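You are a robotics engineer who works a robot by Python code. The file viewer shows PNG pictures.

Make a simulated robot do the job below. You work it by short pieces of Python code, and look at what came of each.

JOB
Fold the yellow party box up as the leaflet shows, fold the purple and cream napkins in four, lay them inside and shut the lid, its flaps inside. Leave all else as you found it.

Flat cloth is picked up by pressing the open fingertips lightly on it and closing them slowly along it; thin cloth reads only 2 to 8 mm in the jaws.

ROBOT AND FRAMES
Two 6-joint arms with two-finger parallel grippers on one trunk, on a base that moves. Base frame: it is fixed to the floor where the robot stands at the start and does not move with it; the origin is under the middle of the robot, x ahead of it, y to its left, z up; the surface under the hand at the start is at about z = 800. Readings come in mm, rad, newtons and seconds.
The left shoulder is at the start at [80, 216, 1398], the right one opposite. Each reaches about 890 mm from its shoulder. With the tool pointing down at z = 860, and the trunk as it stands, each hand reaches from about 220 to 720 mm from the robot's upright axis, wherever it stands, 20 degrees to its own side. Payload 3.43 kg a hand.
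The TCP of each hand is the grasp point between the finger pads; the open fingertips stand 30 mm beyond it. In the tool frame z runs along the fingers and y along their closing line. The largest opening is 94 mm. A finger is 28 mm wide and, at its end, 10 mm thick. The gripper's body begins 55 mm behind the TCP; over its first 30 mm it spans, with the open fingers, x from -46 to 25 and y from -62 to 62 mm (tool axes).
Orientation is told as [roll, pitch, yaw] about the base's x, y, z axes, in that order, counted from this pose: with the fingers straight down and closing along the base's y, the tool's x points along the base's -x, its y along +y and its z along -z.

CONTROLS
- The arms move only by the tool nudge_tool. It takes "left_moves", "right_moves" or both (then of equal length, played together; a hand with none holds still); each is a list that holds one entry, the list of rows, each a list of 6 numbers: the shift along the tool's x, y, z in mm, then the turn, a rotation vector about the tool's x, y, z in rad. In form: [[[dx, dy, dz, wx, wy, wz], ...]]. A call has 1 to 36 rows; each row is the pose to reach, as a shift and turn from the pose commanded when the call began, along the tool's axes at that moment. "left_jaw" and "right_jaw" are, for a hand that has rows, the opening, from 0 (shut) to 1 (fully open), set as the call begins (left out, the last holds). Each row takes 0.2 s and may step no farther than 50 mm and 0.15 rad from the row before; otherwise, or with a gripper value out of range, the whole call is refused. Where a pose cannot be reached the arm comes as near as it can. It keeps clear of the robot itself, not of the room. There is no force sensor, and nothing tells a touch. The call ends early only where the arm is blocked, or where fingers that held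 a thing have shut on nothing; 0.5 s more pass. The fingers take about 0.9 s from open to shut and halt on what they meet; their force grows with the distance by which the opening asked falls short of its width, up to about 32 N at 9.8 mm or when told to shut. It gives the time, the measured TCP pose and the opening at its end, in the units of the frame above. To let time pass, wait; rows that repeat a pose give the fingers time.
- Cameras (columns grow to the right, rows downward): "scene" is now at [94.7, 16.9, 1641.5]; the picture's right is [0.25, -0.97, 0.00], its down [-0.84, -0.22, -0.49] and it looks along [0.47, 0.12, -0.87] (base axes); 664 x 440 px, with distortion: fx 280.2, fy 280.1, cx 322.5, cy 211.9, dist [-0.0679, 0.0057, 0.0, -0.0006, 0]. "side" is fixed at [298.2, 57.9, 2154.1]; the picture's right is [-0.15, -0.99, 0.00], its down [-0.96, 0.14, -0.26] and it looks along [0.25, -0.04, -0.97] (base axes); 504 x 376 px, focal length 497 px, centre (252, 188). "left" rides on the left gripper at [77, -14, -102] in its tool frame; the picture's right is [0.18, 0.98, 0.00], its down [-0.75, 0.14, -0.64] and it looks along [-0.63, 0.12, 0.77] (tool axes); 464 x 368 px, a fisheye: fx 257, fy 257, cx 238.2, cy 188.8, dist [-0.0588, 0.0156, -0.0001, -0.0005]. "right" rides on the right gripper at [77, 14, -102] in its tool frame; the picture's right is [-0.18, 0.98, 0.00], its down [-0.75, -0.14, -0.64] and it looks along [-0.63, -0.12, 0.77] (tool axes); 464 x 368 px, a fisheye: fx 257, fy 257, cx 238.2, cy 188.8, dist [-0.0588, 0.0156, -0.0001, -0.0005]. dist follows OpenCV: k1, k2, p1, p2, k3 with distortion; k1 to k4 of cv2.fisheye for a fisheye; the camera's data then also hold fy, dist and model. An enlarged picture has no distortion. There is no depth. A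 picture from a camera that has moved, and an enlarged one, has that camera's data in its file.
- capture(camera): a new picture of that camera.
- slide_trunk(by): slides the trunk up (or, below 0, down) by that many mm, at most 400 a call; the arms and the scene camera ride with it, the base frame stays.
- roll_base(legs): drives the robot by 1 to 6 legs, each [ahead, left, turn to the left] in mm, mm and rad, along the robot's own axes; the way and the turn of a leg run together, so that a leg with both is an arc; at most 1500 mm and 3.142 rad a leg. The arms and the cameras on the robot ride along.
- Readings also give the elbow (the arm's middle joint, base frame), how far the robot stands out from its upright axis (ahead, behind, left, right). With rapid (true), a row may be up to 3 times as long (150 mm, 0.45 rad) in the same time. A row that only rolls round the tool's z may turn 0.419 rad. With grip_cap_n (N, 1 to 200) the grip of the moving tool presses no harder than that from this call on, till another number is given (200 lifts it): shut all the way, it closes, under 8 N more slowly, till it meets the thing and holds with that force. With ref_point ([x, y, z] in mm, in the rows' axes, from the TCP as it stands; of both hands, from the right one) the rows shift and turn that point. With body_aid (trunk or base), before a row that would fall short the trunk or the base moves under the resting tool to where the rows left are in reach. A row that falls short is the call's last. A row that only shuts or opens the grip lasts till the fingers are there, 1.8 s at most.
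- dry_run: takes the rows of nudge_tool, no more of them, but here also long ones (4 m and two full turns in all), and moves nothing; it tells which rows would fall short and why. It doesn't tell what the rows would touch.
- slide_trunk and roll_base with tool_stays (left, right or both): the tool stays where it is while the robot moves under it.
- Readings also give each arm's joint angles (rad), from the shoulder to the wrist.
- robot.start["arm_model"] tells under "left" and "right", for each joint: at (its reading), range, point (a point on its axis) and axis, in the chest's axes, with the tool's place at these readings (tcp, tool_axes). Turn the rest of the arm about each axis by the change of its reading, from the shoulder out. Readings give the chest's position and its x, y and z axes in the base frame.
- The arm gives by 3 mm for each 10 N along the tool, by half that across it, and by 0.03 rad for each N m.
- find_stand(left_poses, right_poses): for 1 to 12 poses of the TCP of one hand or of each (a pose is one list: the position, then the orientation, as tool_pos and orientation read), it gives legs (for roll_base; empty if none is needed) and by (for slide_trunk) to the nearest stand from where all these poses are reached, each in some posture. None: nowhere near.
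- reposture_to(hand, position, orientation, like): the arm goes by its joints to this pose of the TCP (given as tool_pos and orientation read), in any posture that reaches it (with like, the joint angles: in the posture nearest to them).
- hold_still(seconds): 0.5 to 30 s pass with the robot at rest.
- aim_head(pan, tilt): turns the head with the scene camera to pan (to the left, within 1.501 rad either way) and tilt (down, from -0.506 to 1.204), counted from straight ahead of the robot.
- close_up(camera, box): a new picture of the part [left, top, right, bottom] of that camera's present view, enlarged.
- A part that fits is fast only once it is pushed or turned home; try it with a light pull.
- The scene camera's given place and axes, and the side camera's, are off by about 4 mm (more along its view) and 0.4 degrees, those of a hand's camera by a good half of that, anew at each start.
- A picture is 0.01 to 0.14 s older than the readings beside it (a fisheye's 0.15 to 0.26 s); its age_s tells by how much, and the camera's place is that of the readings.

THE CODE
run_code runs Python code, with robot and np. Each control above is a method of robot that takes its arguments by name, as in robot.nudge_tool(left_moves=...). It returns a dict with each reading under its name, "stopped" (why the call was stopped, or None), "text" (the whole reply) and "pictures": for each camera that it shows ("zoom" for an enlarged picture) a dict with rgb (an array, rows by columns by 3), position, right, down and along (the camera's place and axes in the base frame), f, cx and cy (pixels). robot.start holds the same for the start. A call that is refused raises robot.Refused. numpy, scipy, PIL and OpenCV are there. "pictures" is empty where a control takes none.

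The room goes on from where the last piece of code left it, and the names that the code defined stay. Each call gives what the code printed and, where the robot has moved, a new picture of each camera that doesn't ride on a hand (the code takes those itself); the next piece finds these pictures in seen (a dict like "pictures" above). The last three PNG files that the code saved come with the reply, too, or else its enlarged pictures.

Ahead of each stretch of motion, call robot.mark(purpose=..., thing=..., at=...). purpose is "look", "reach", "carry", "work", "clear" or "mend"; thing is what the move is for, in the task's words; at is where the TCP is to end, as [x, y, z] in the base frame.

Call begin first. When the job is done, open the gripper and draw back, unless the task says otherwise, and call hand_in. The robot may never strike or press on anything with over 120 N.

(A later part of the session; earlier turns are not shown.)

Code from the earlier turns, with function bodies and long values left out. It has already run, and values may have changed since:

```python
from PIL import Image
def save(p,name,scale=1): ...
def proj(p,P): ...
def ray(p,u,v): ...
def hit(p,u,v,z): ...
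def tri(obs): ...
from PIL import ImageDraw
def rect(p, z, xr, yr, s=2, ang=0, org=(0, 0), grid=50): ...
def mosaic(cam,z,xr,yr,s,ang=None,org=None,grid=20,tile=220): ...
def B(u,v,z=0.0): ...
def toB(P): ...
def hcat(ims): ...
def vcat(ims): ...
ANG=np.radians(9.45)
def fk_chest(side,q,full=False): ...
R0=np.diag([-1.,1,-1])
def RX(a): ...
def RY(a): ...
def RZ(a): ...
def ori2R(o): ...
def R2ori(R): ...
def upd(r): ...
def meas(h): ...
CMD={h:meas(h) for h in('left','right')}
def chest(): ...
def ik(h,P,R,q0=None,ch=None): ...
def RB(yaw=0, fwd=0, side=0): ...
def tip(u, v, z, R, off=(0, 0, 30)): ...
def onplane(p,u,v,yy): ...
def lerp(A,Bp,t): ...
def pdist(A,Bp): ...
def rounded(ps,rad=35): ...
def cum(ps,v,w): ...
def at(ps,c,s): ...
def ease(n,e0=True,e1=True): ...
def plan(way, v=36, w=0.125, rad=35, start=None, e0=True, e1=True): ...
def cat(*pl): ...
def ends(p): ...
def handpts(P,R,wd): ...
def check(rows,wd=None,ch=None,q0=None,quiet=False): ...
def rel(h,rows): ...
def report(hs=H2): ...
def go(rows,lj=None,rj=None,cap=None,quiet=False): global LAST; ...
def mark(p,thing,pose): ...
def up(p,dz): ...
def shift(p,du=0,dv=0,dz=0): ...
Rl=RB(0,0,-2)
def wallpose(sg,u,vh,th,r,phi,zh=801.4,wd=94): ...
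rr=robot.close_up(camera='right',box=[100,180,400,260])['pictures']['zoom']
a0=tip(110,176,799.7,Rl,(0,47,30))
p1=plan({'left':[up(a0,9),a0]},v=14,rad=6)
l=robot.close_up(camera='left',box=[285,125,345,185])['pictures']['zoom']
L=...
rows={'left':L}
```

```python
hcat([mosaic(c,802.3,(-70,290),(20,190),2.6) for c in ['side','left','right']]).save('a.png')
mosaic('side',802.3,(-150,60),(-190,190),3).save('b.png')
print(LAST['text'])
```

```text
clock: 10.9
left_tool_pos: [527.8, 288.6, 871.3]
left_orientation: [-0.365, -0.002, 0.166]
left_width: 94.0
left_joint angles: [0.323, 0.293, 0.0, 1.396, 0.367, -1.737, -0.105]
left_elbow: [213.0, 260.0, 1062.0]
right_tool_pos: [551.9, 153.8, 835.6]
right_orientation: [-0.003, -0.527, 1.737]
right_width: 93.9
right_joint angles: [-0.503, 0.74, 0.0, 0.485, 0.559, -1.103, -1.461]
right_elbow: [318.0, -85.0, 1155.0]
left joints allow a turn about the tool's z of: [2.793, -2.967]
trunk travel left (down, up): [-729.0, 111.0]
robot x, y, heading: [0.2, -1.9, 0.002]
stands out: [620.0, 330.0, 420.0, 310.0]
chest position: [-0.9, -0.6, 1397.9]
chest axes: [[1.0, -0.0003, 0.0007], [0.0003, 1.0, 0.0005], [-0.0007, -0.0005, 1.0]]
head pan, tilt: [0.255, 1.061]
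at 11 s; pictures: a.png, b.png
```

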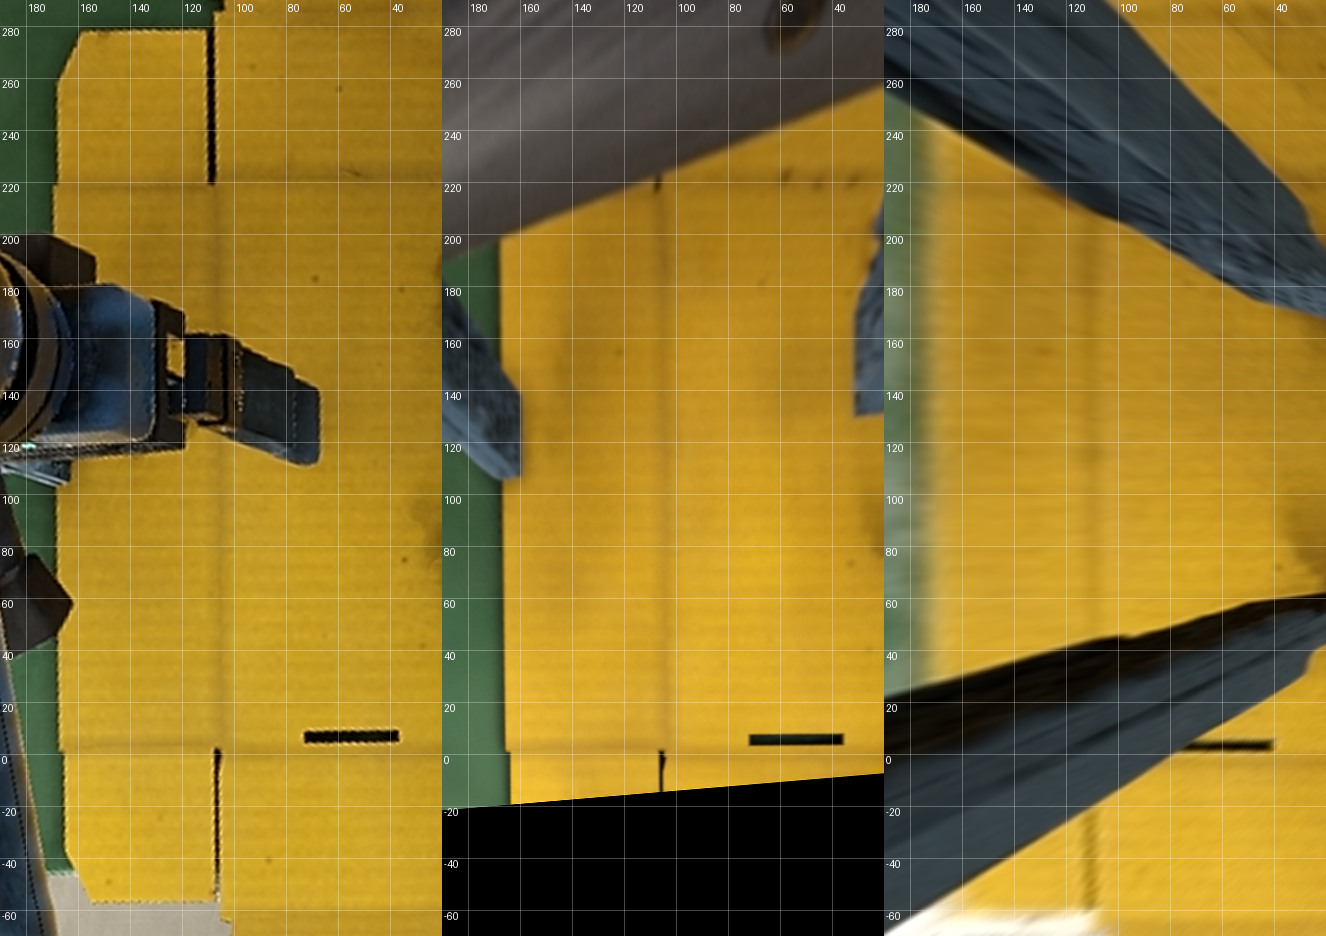

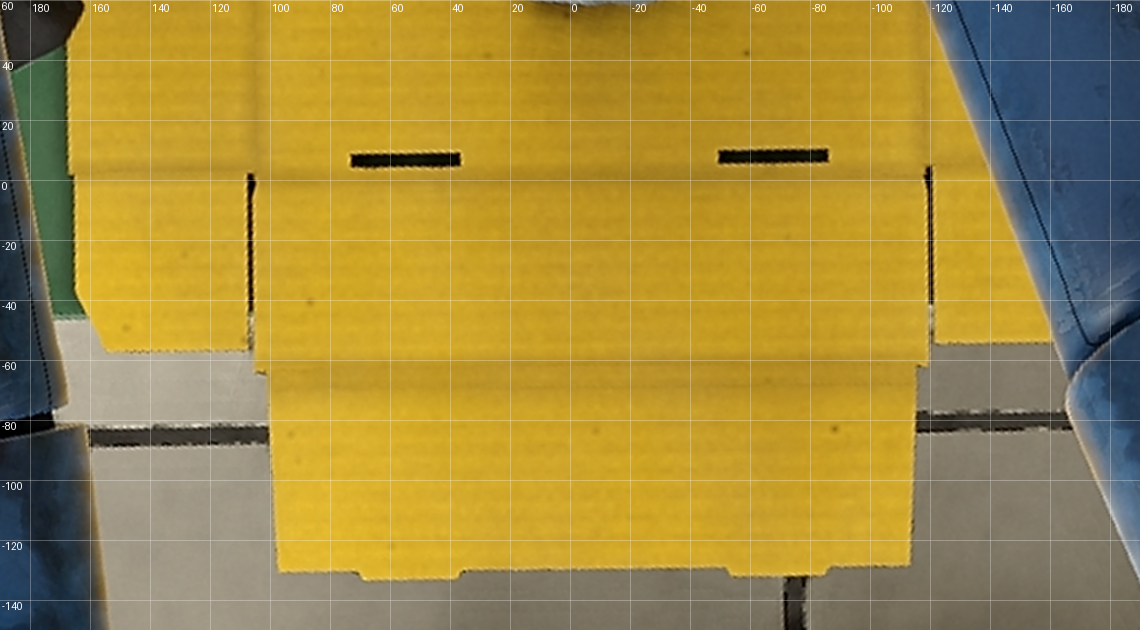

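```python
def wp2(sg,u,vh,th,r,phi,fwd=0,zh=801.4,wd=94):
    t=np.radians(th);R=RZ(np.degrees(ANG))@RX(-sg*phi)@RY(-fwd)@R0
    return tip(u,vh+sg*r*np.cos(t),zh+r*np.sin(t),R,(0,sg*wd/2,30))
hd=shift(CMD['right'],-86,4,0.5)
pre=tip(-70,188,786,RB(0,0,-40),(0,47,30))
rows=plan({'right':[hd],'left':[shift(pre,0,4,40),pre]},v=22,w=0.06,rad=25)
q=check(rows)
arc=[wp2(1,-70,110,th,47,np.interp(th,[-25,30,125],[40,40,20])) for th in range(-25,126,10)]
check({'left':arc,'right':[hd]*len(arc)},q0=q)
```

```text
rows 12 hand gap 72@0 arm gap 163@0 {'right': ('err 0.0 margin 0.47 dq 0.11 zmin 798', [-0.57, 0.37, 0.0, 1.11, 0.5, -1.29, -1.26]), 'left': ('err 0.0 margin 0.00 dq 0.07 zmin 780', [0.74, -0.08, 0.0, 1.64, 0.61, -1.92, -0.46])}
rows 16 hand gap 18@14 arm gap 88@15 {'left': ('err 0.0 margin 0.05 dq 0.10 zmin 775', [0.14, -0.22, 0.0, 2.03, 0.36, -1.79, 0.11]), 'right': ('err 0.0 margin 0.71 dq 0.00 zmin 799', [-0.57, 0.37, 0.0, 1.11, 0.5, -1.29, -1.26])}
at 11 s; pictures: none, as the robot has not moved
```

```python
pre=tip(-68,188,786,RB(0,8,-40),(0,47,30))
rows=plan({'right':[hd],'left':[shift(pre,0,4,40),pre]},v=22,w=0.06,rad=25)
q=check(rows)
mark('mend','yellow party box, slide it over the table edge',pre)
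go(rows)
mosaic('side',802.3,(-230,230),(-200,200),2).save('a.png')
save(robot.capture(camera='left')['pictures']['left'],'b.png',1.5)
```

```text
rows 12 hand gap 72@0 arm gap 163@0 {'right': ('err 0.0 margin 0.47 dq 0.11 zmin 798', [-0.57, 0.37, 0.0, 1.11, 0.5, -1.29, -1.26]), 'left': ('err 0.0 margin 0.10 dq 0.08 zmin 778', [0.79, -0.15, 0.0, 1.71, 0.67, -1.83, -0.49])}
t 14.0
  right TCP(box) [ 27.2  -6.6 835.9] off cmd [3.2 0.3 4.3] rot [ 0.008 -0.001 -0.   ] w 93.7
  left TCP(box) [-72.1 170.8 839. ] off cmd [ 0.1 -0.3  0. ] rot [0.003 0.002 0.   ] w 94.0
at 14 s; pictures: scene, side, a.png, b.png
```

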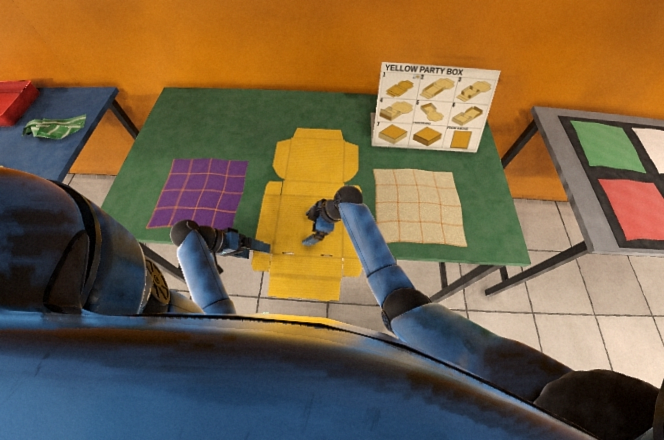

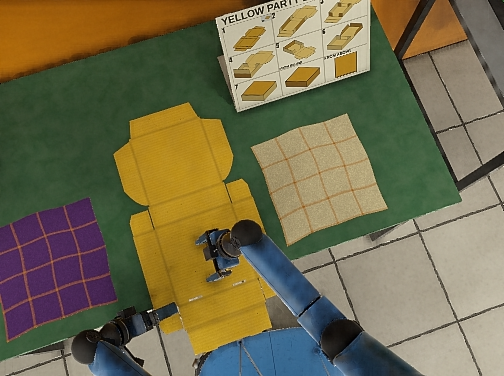

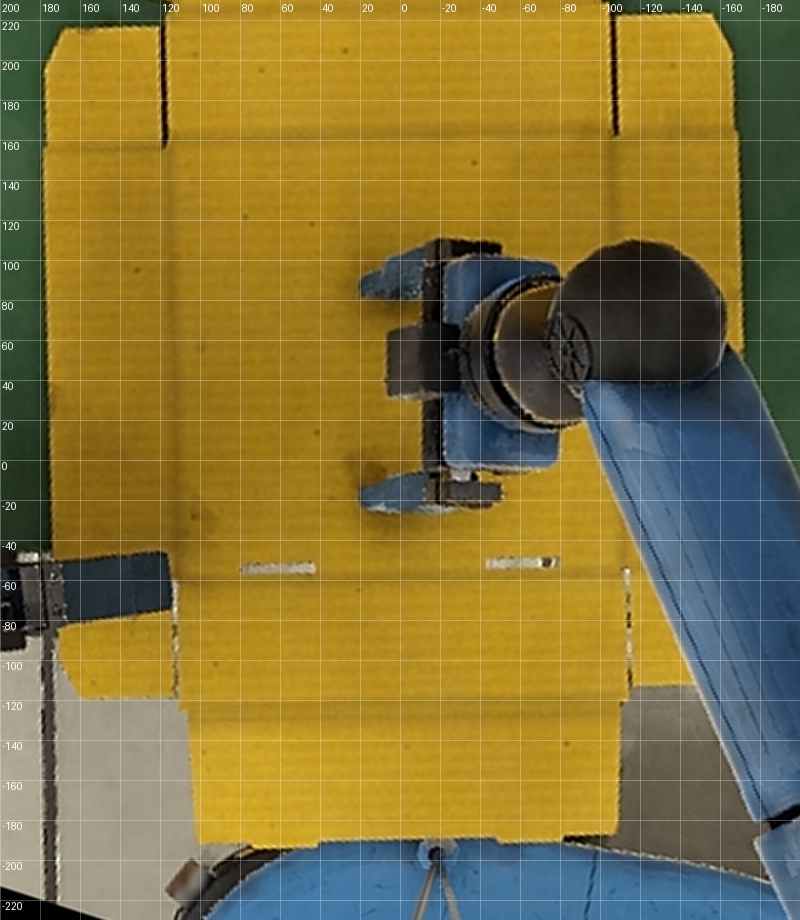

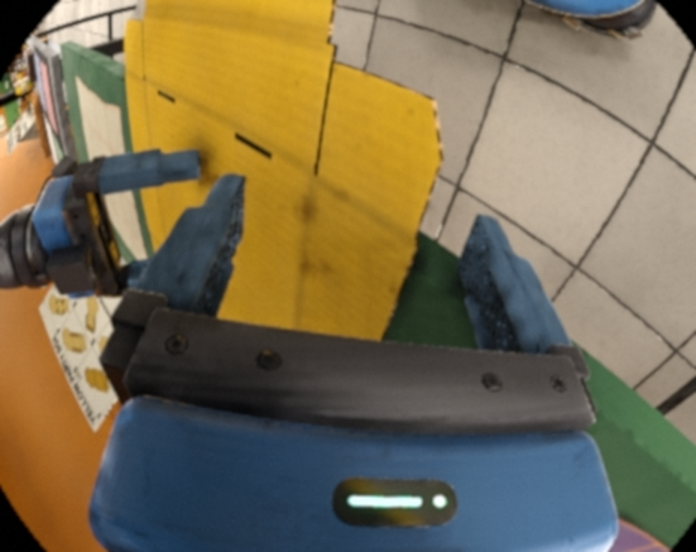

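```python
hcat([mosaic('left',802.3,(-130,30),(90,250),4,grid=10),mosaic('left',800.3,(-130,30),(90,250),4,grid=10)]).save('a.png')
```

```text
at 14 s; pictures: a.png
```

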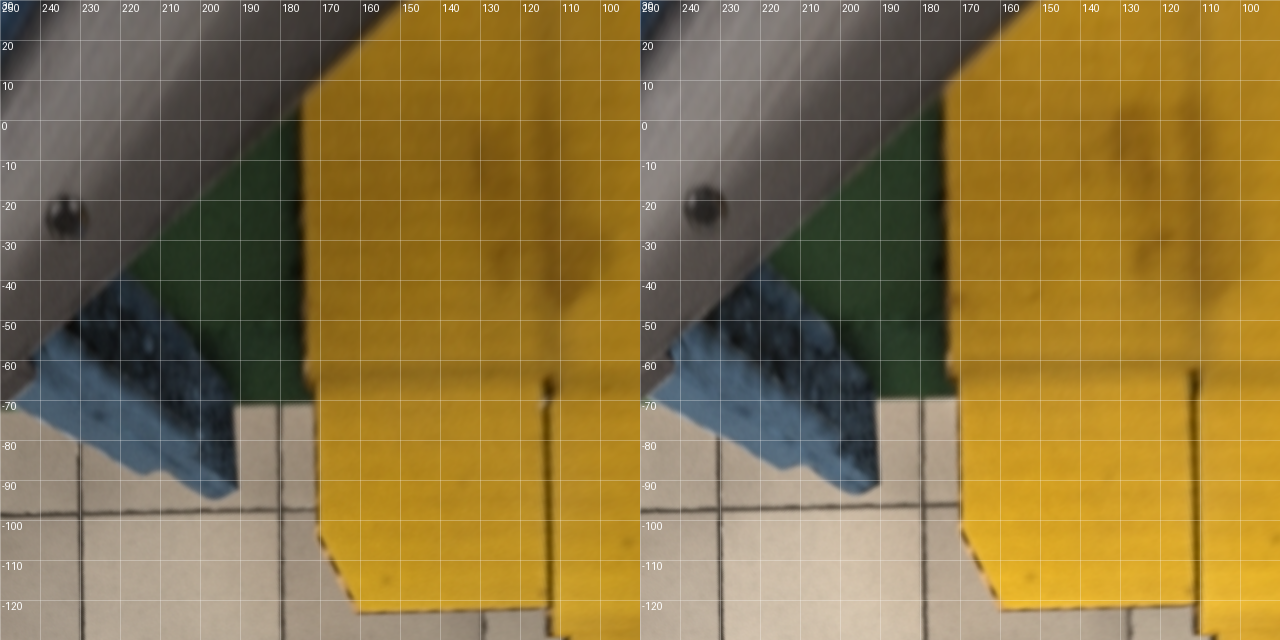

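```python
arc=[tip(-67.5,172,784,RB(0,4,-40),(0,47,30))]
for th in list(range(-22,128,10)):
    arc.append(wp2(1,np.interp(th,[10,50],[-67.5,-50]),112.5,th,47,np.interp(th,[-25,30,128],[40,40,20]),fwd=np.interp(th,[-22,40,80],[1,1,4])))
back=[wp2(1,-50,112.5,th,47,20,fwd=4) for th in(122,110,98,86,76,70)]
rows={'left':arc+back};check(rows)
mark('work','yellow party box, left wall',rows['left'][-1])
go(rows);report(['right'])
save(robot.capture(camera='left')['pictures']['left'],'a.png',1.5)
save(robot.close_up(camera='scene',box=[235,150,385,310])['pictures']['zoom'],'b.png',2)
```

```text
rows 22 hand gap 2@17 arm gap 88@16 {'left': ('err 0.0 margin 0.07 dq 0.07 zmin 777', [0.3, -0.2, 0.0, 2.03, 0.36, -1.79, -0.04])}
t 18.9
  left TCP(box) [-52.2  94.8 890.1] off cmd [-0.1  0.1  0.3] rot [-0.001 -0.003 -0.004] w 94.0
  right TCP(box) [ 25.9  -7.4 835.9] off cmd [ 1.9 -0.6  4.3] rot [ 0.006 -0.002  0.003] w 93.7
at 19 s; pictures: scene, side, a.png, b.png
```

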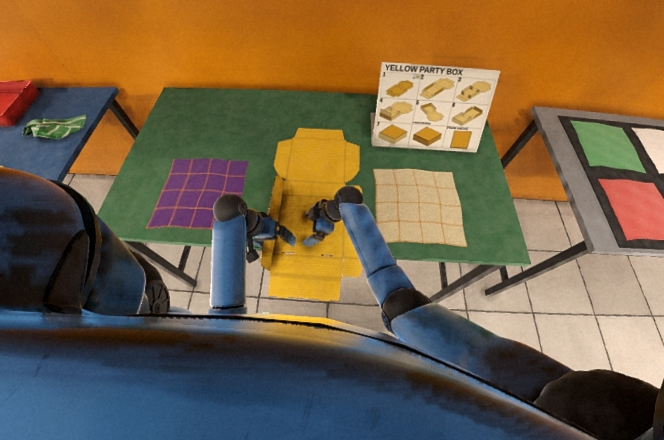

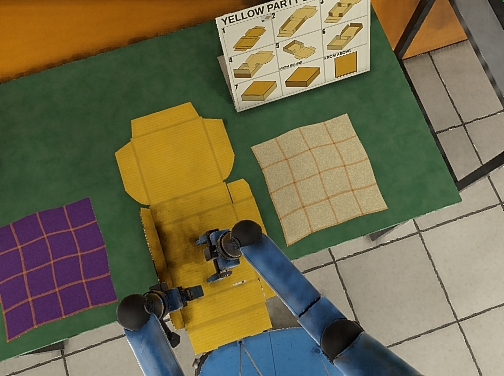

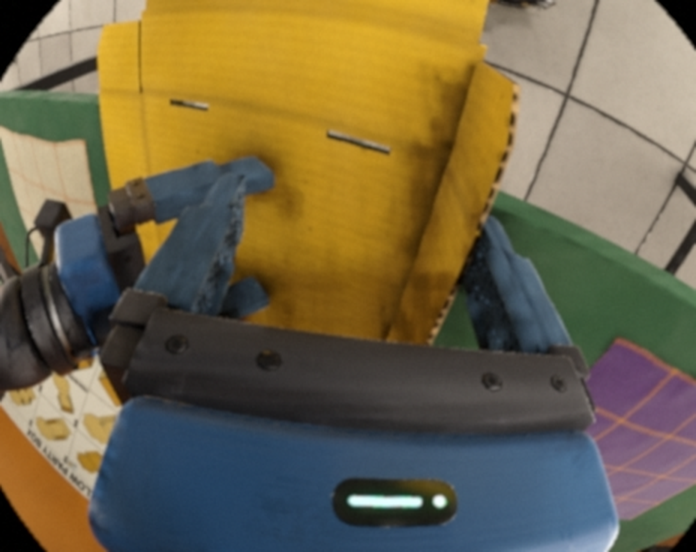

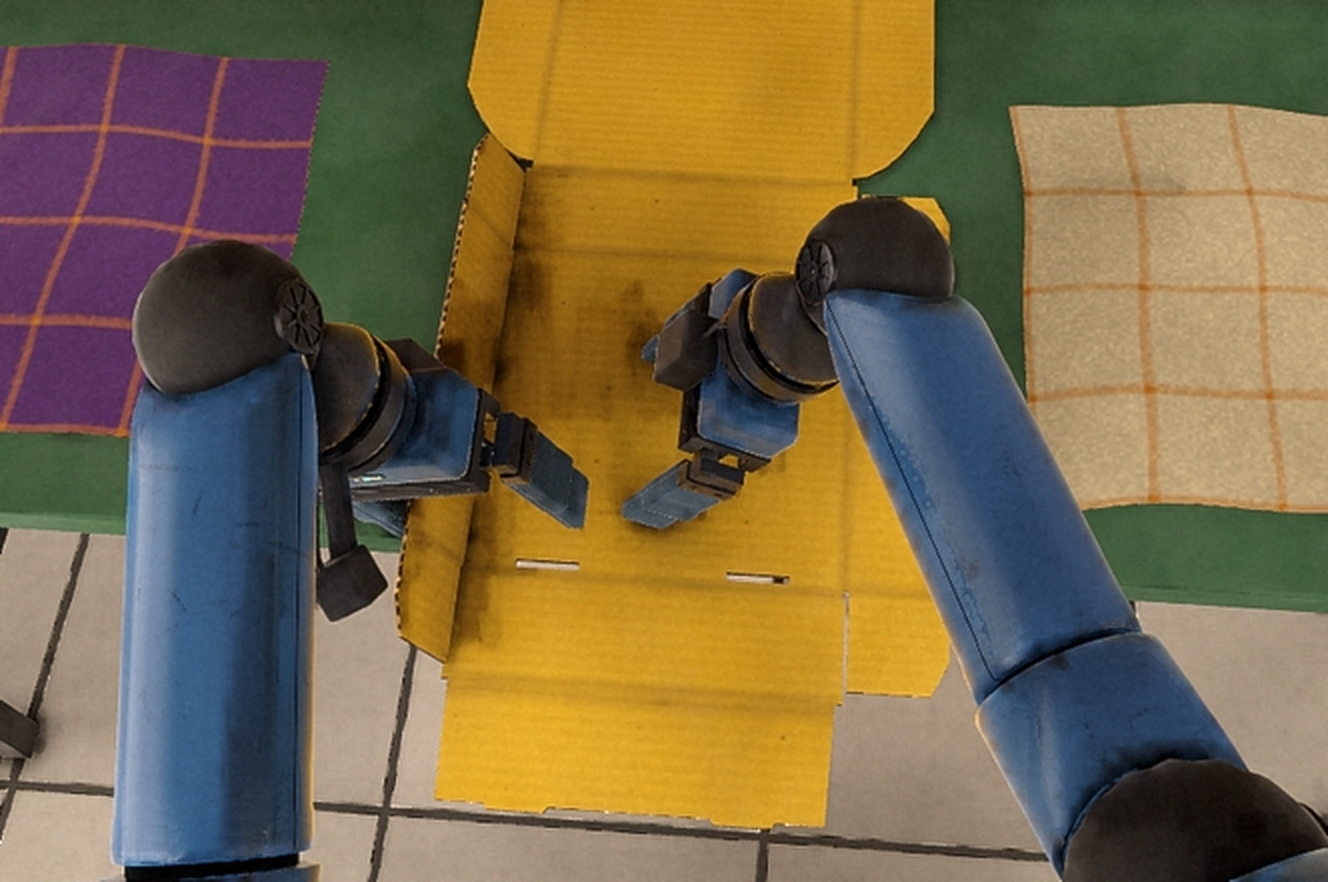

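```python
def boxmodel(pose,an):
    # pose (u0,v0,deg) of the front crease centre in the work frame; an: crease angles in degrees
    g=lambda k:an.get(k,0.0)
    def T(R,t):M=np.eye(4);M[:3,:3]=R;M[:3,3]=t;return M
    W=T(RZ(np.degrees(ANG)+pose[2]),B(pose[0],pose[1],801.4));pan={}
    def add(n,M,pts):pan[n]=np.array([(M@np.array([p[0],p[1],0,1]))[:3] for p in pts]);pan['M'+n]=M
    add('base',W,[(0,-111.5),(221,-111.5),(221,111.5),(0,111.5)])
    for n,s in(('L',1),('R',-1)):
        M=W@T(RX(s*g(n)),[0,s*111.5,0]);add(n,M,[(1.5,0),(218.5,0),(218.5,s*62.3),(1.5,s*62.3)])
        add(n+'f',M@T(RY(g(n+'f')),[1.5,0,0]),[(0,s*2.5),(-58.5,s*2.5),(-58.5,s*50.5),(-39,s*60.5),(0,s*60.5)])
        add(n+'b',M@T(RY(-g(n+'b')),[218.5,0,0]),[(0,s*2.5),(59,s*2.5),(59,s*50.5),(39.5,s*60.5),(0,s*60.5)])
    M=W@T(RY(g('F')),[0,0,0]);add('F',M,[(0,-112),(-64,-112),(-64,112),(0,112)])
    M=M@T(RY(g('F2')),[-64,0,0]);add('F2',M,[(0,-108),(-7,-108),(-7,108),(0,108)])
    M=M@T(RY(g('F3')),[-7,0,0]);add('F3',M,[(0,-108),(-60.5,-105.5),(-60.5,-79),(-63.5,-77),(-63.5,-45),(-60.5,-43),(-60.5,43),(-63.5,45),(-63.5,77),(-60.5,79),(-60.5,105.5),(0,108)])
    M=W@T(RY(-g('K')),[221,0,0]);add('K',M,[(0,-111),(63.5,-111),(63.5,111),(0,111)])
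    M=M@T(RY(-g('D')),[63.5,0,0]);add('D',M,[(0,-107.3),(212,-107.3),(212,107.3),(0,107.3)])
    for n,s in(('DL',1),('DR',-1)):
        add(n,M@T(RX(s*g(n)),[0,s*107.3,0]),[(5.5,0),(8,s*10),(15,s*21),(27,s*32),(44,s*43),(66,s*54.3),(184,s*54.3),(205.5,0)])
    add('DF',M@T(RY(-g('DF')),[212,0,0]),[(0,-101.5),(54.5,-90),(54.5,90),(0,101.5)])
    return pan
OFF={'side':np.array([1.3,-0.6,0]),'scene':np.array([2.5,5.5,0]),'left':np.zeros(3),'right':np.zeros(3)}
def overlay(p,cam,pose,an,sc=2,col=(255,0,0,170)):
    I=Image.fromarray(p['rgb']).resize((int(p['rgb'].shape[1]*sc),int(p['rgb'].shape[0]*sc)),Image.LANCZOS);d=ImageDraw.Draw(I,'RGBA')
    off=RZ(np.degrees(ANG))@OFF[cam]
    for n,pts in boxmodel(pose,an).items():
        if n[0]=='M':continue
        for a,b in zip(pts,np.roll(pts,-1,0)):
            X=np.array([a+(b-a)*t for t in np.linspace(0,1,12)])+off
            ok=(X-p['position'])@p['along']>20
            uv=(proj(p,X[ok])+.5)*sc if ok.sum()>1 else []
            if len(uv)>1:d.line([tuple(x) for x in uv],fill=col)
    return I
def zoomon(cam,pts,m=4):
    base=robot.capture(camera=cam)['pictures'][cam];uv=proj(base,np.array(pts));H,W=base['rgb'].shape[:2]
    b=[max(0,uv[:,0].min()-m),max(0,uv[:,1].min()-m),min(W,uv[:,0].max()+m),min(H,uv[:,1].max()+m)]
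    return robot.close_up(camera=cam,box=[int(v) for v in b])['pictures']['zoom']
def region(u0,u1,v0,v1,z0=800,z1=865):return [B(u,v,z) for u in(u0,u1) for v in(v0,v1) for z in(z0,z1)]
POSE=[-62,1,1.3];AN={'L':70}
overlay(zoomon('scene',region(-200,240,-180,180)),'scene',POSE,AN).save('a.png')
overlay(zoomon('side',region(60,240,-180,180)),'side',POSE,AN).save('b.png')
save(robot.close_up(camera='left',box=[280,110,350,200])['pictures']['zoom'],'c.png',1.5)
```

```text
at 19 s; pictures: a.png, b.png, c.png
```

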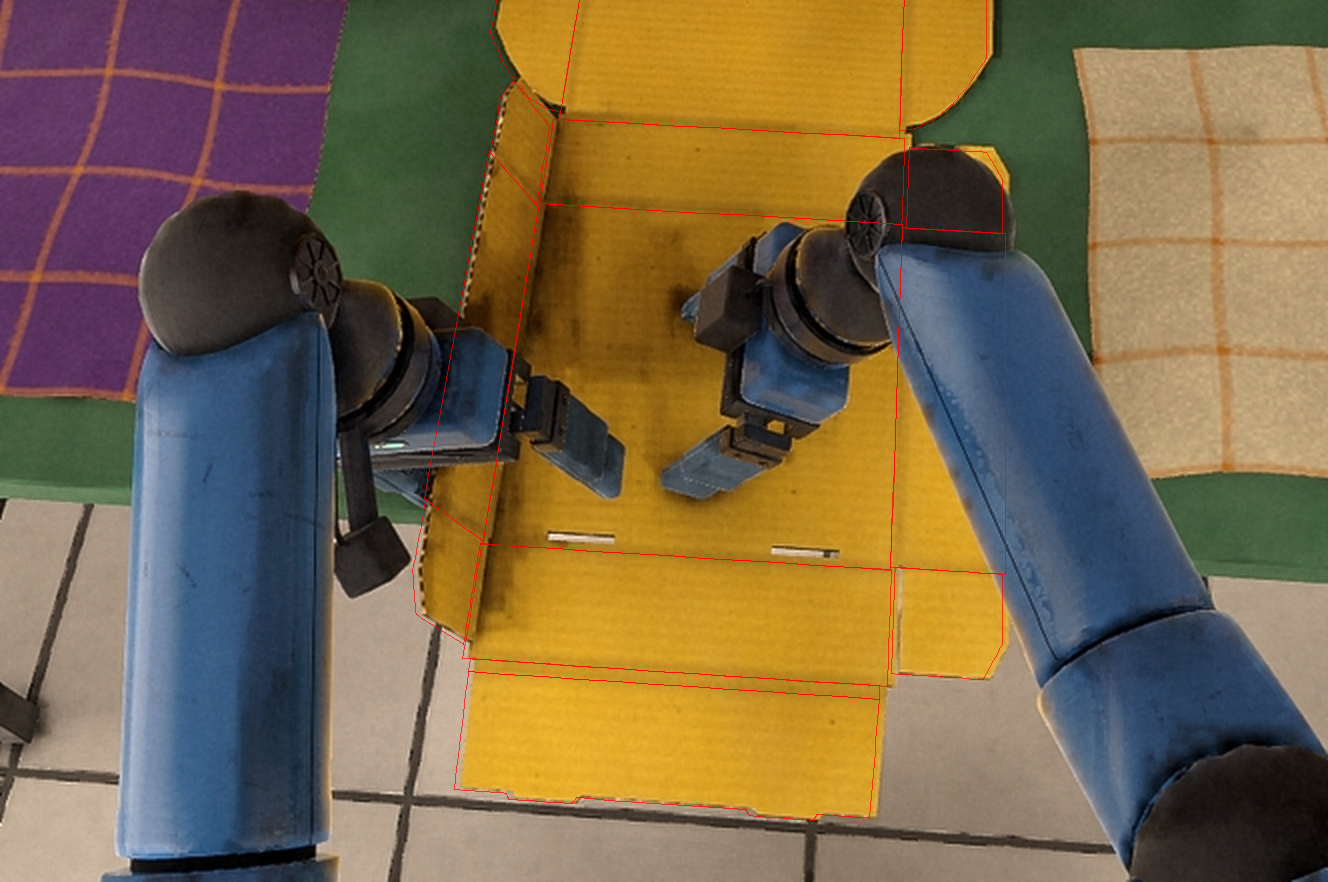

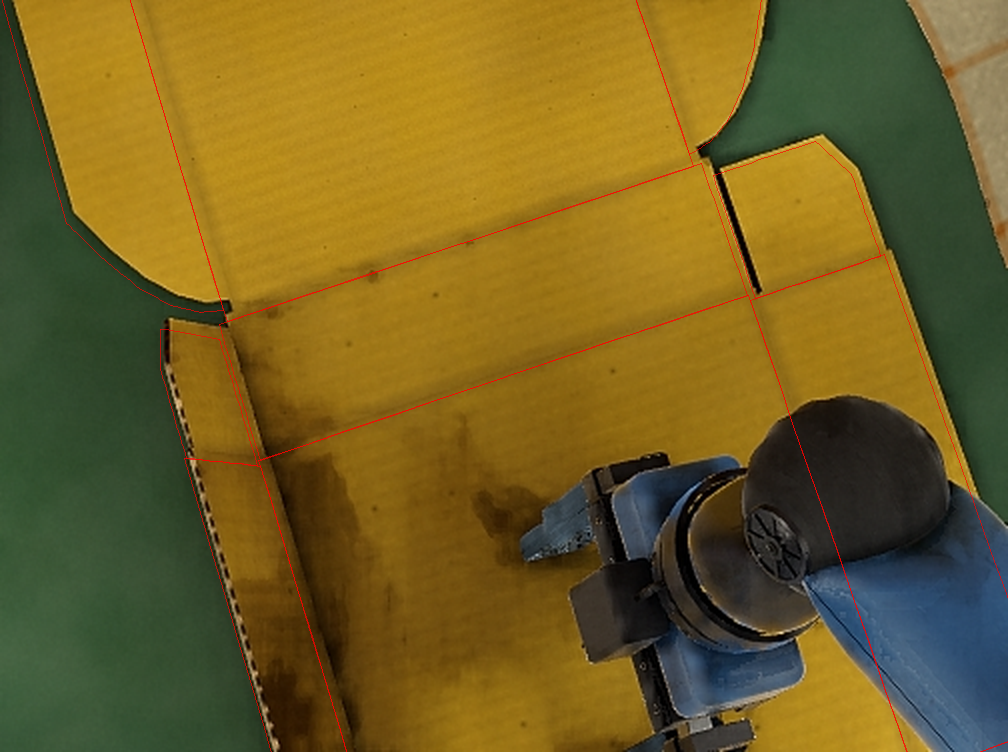

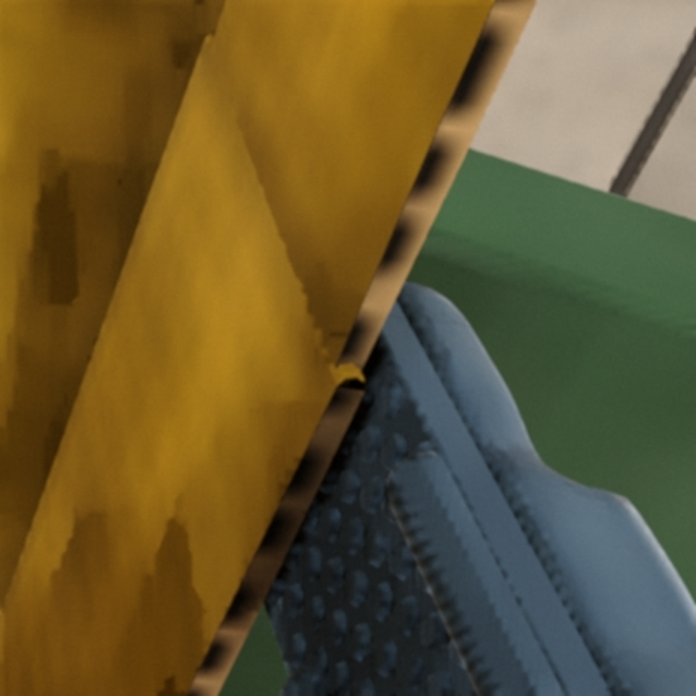

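```python
back=[wp2(1,-50,112.5,th,r,20,fwd=4) for th,r in((60,50),(50,56),(42,62))]
rows={'left':back};check(rows)
mark('look','yellow party box, left wall springback',rows['left'][-1])
go(rows)
POSE=[-60.5,-1.5,1.5]
overlay(zoomon('side',region(60,240,-180,180)),'side',POSE,{'L':60}).save('b.png')
overlay(robot.capture(camera='left')['pictures']['left'],'left',POSE,{'L':60},2.5).save('a.png')
```

```text
rows 3 hand gap 41@0 arm gap 133@0 {'left': ('err 0.0 margin 0.18 dq 0.04 zmin 839', [0.41, -0.19, 0.0, 2.01, 0.37, -1.82, -0.14])}
t 19.9
  left TCP(box) [-52.8 124.5 887.3] off cmd [-0.7 -0.2  0.2] rot [-0.003 -0.003 -0.004] w 94.0
at 20 s; pictures: scene, side, b.png, a.png
```

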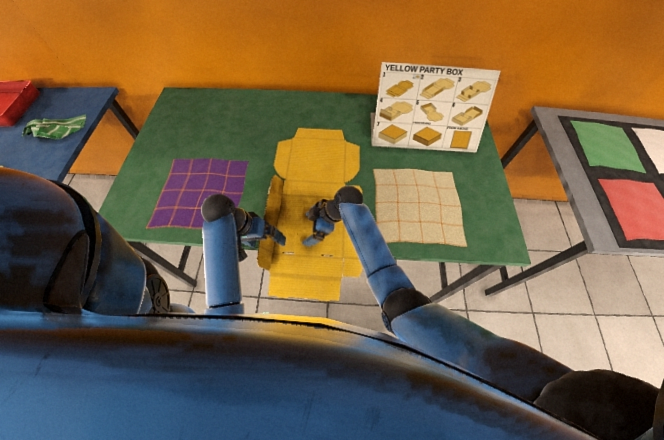

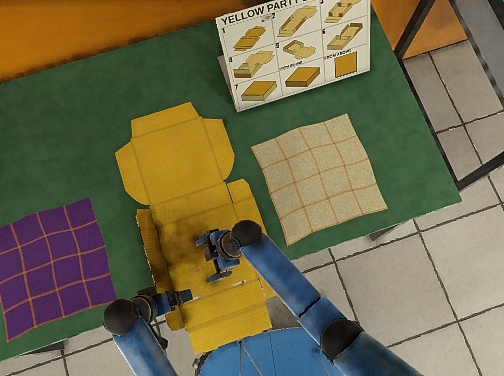

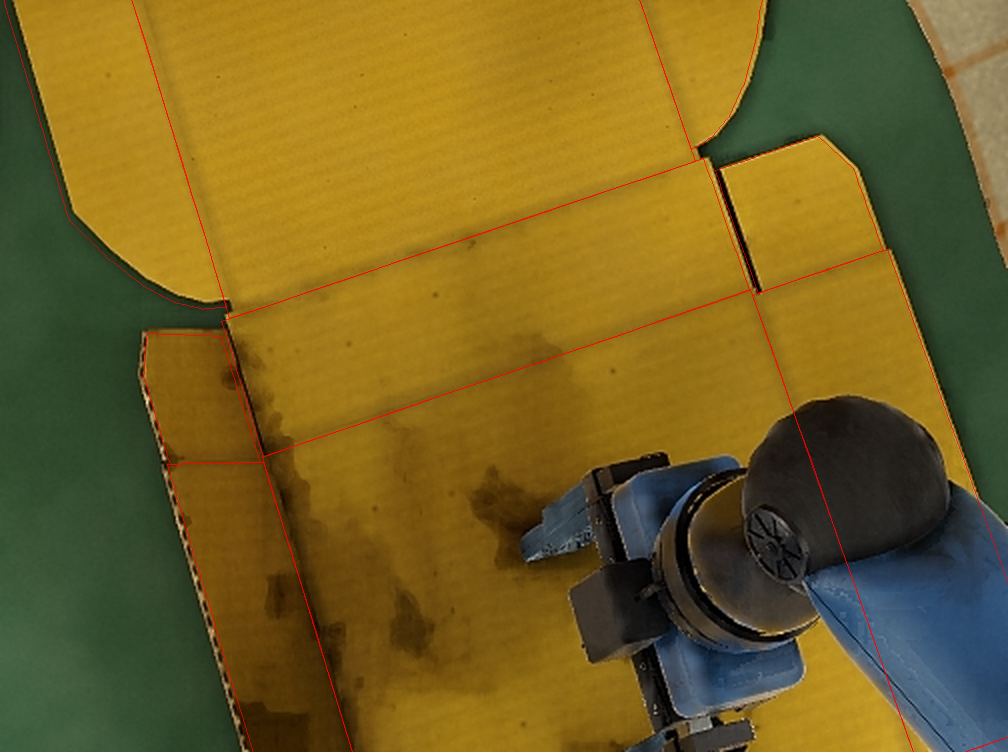

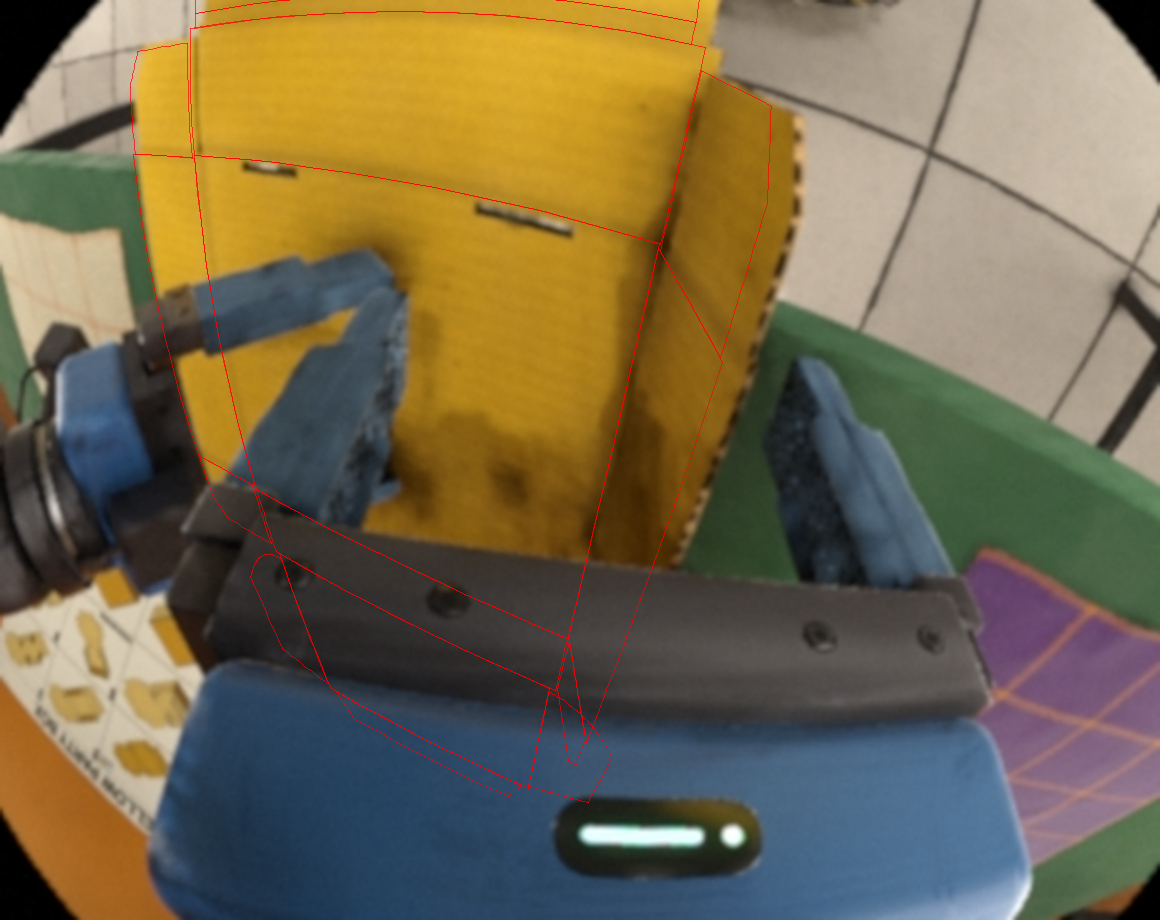

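```python
def safe(rows,wd=None,gap=12,**k):
    import io,contextlib
    f=io.StringIO()
    with contextlib.redirect_stdout(f):q=check(rows,wd,**k)
    s=f.getvalue();print(s,end='')
    import re
    assert float(re.search(r'hand gap (-?\d+)',s).group(1))>=gap,'hands close'
    assert float(re.search(r'arm gap (-?\d+)',s).group(1))>=0,'arms close'
    assert all(float(x)<1.5 for x in re.findall(r'err ([\d.]+)',s)),'reach'
    return q
w=40
arc=[wp2(1,np.interp(th,[50,90],[-50,-47]),111.5,th,r,phi,fwd=4,wd=w,zh=802.5) for th,r,phi in((45,58,20),(52,51,20),(62,47,20),(76,46,20),(90,46,20),(104,46,20),(118,45,21),(132,44,23),(146,43,25),(158,42,27),(166,42,28),(170,42,28),(170,42,28),(170,42,28))]
back=[wp2(1,-47,111.5,th,r,phi,fwd=4,wd=w,zh=802.5) for th,r,phi in((162,42,27),(146,43,25),(128,45,22),(110,47,20),(92,48,18),(80,49,16),(74,50,15))]
rows={'left':arc+back};safe(rows,{'left':w,'right':94},gap=8)
mark('work','yellow party box, left wall',rows['left'][-1])
go(rows,lj=w);report(['right'])
overlay(zoomon('side',region(60,440,-180,180)),'side',POSE,{'L':90}).save('b.png')
overlay(robot.capture(camera='left')['pictures']['left'],'left',POSE,{'L':90},2.5).save('a.png')
```

```text
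rows 21 hand gap 17@11 arm gap 114@16 {'left': ('err 0.0 margin 0.19 dq 0.06 zmin 804', [0.31, -0.19, 0.0, 2.02, 0.28, -1.79, -0.07])}
t 24.4
  left TCP(box) [-49.7 113.8 885.5] off cmd [-0.6  0.1  0.9] rot [ 0.001 -0.002 -0.005] w 39.5
  right TCP(box) [ 24.7  -6.9 835.8] off cmd [ 0.7 -0.   4.2] rot [ 0.006 -0.001  0.001] w 93.9
at 24 s; pictures: scene, side, b.png, a.png
```

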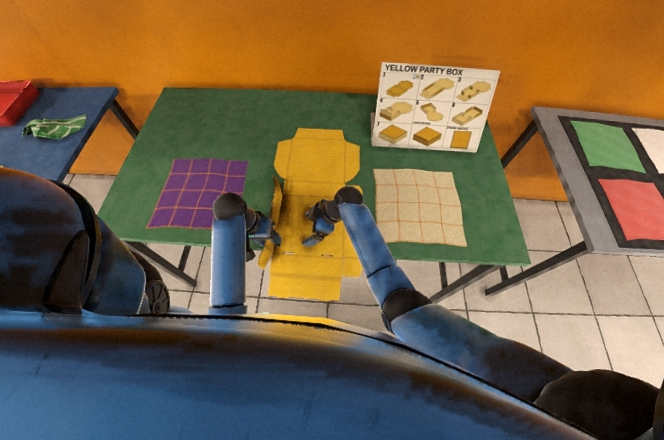

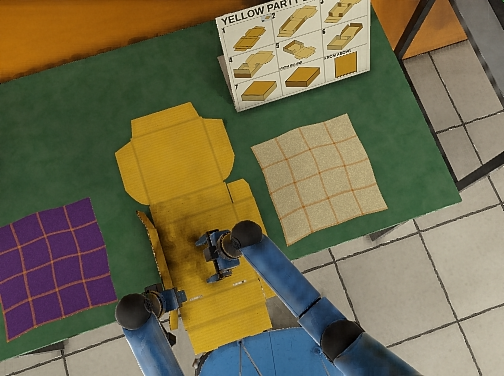

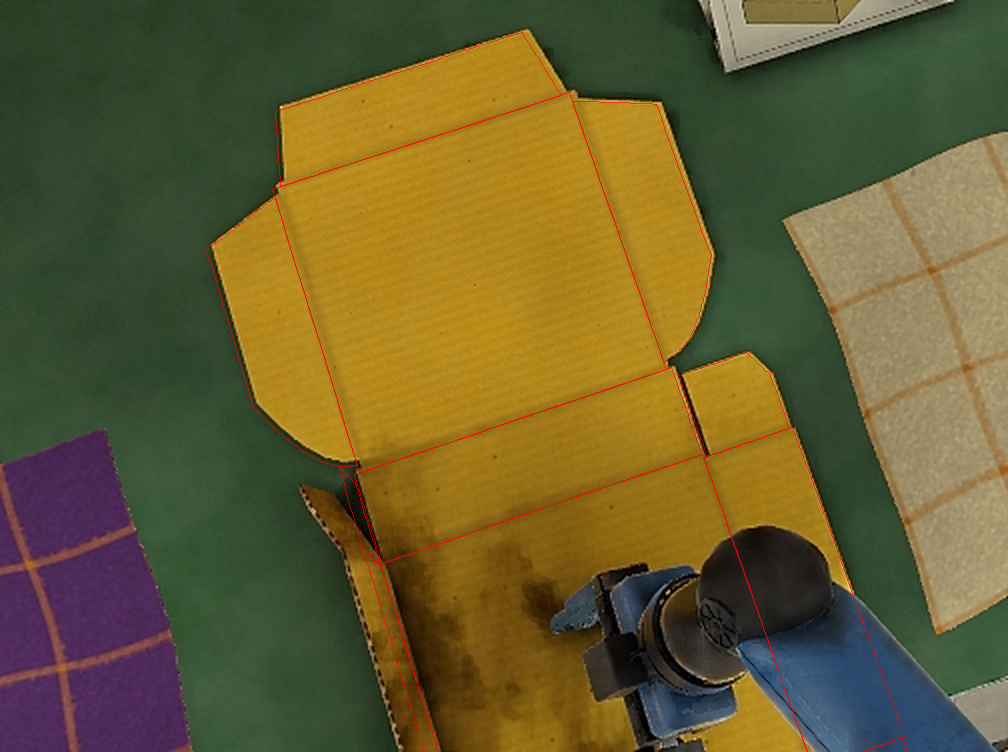

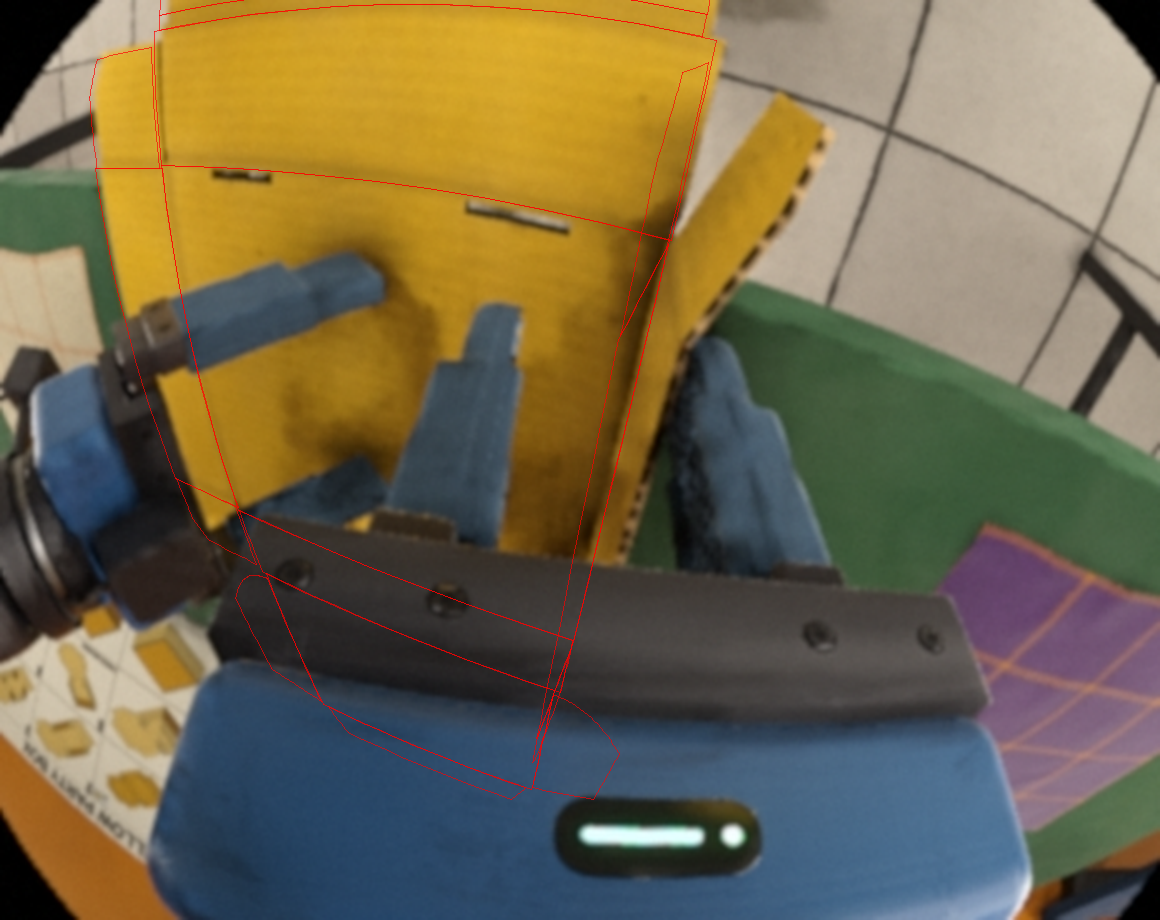

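```python
AN={'L':75,'Lf':-20,'Lb':-20};POSE=[-60.5,-1,1.2]
overlay(zoomon('side',region(100,260,40,180)),'side',POSE,AN).save('b.png')
z=robot.close_up(camera='left',box=[240,20,350,235])['pictures']['zoom']
overlay(z,'left',POSE,AN,2.2).save('a.png')
overlay(robot.capture(camera='right')['pictures']['right'],'right',POSE,AN,2.5).save('c.png')
```

```text
at 24 s; pictures: b.png, a.png, c.png
```

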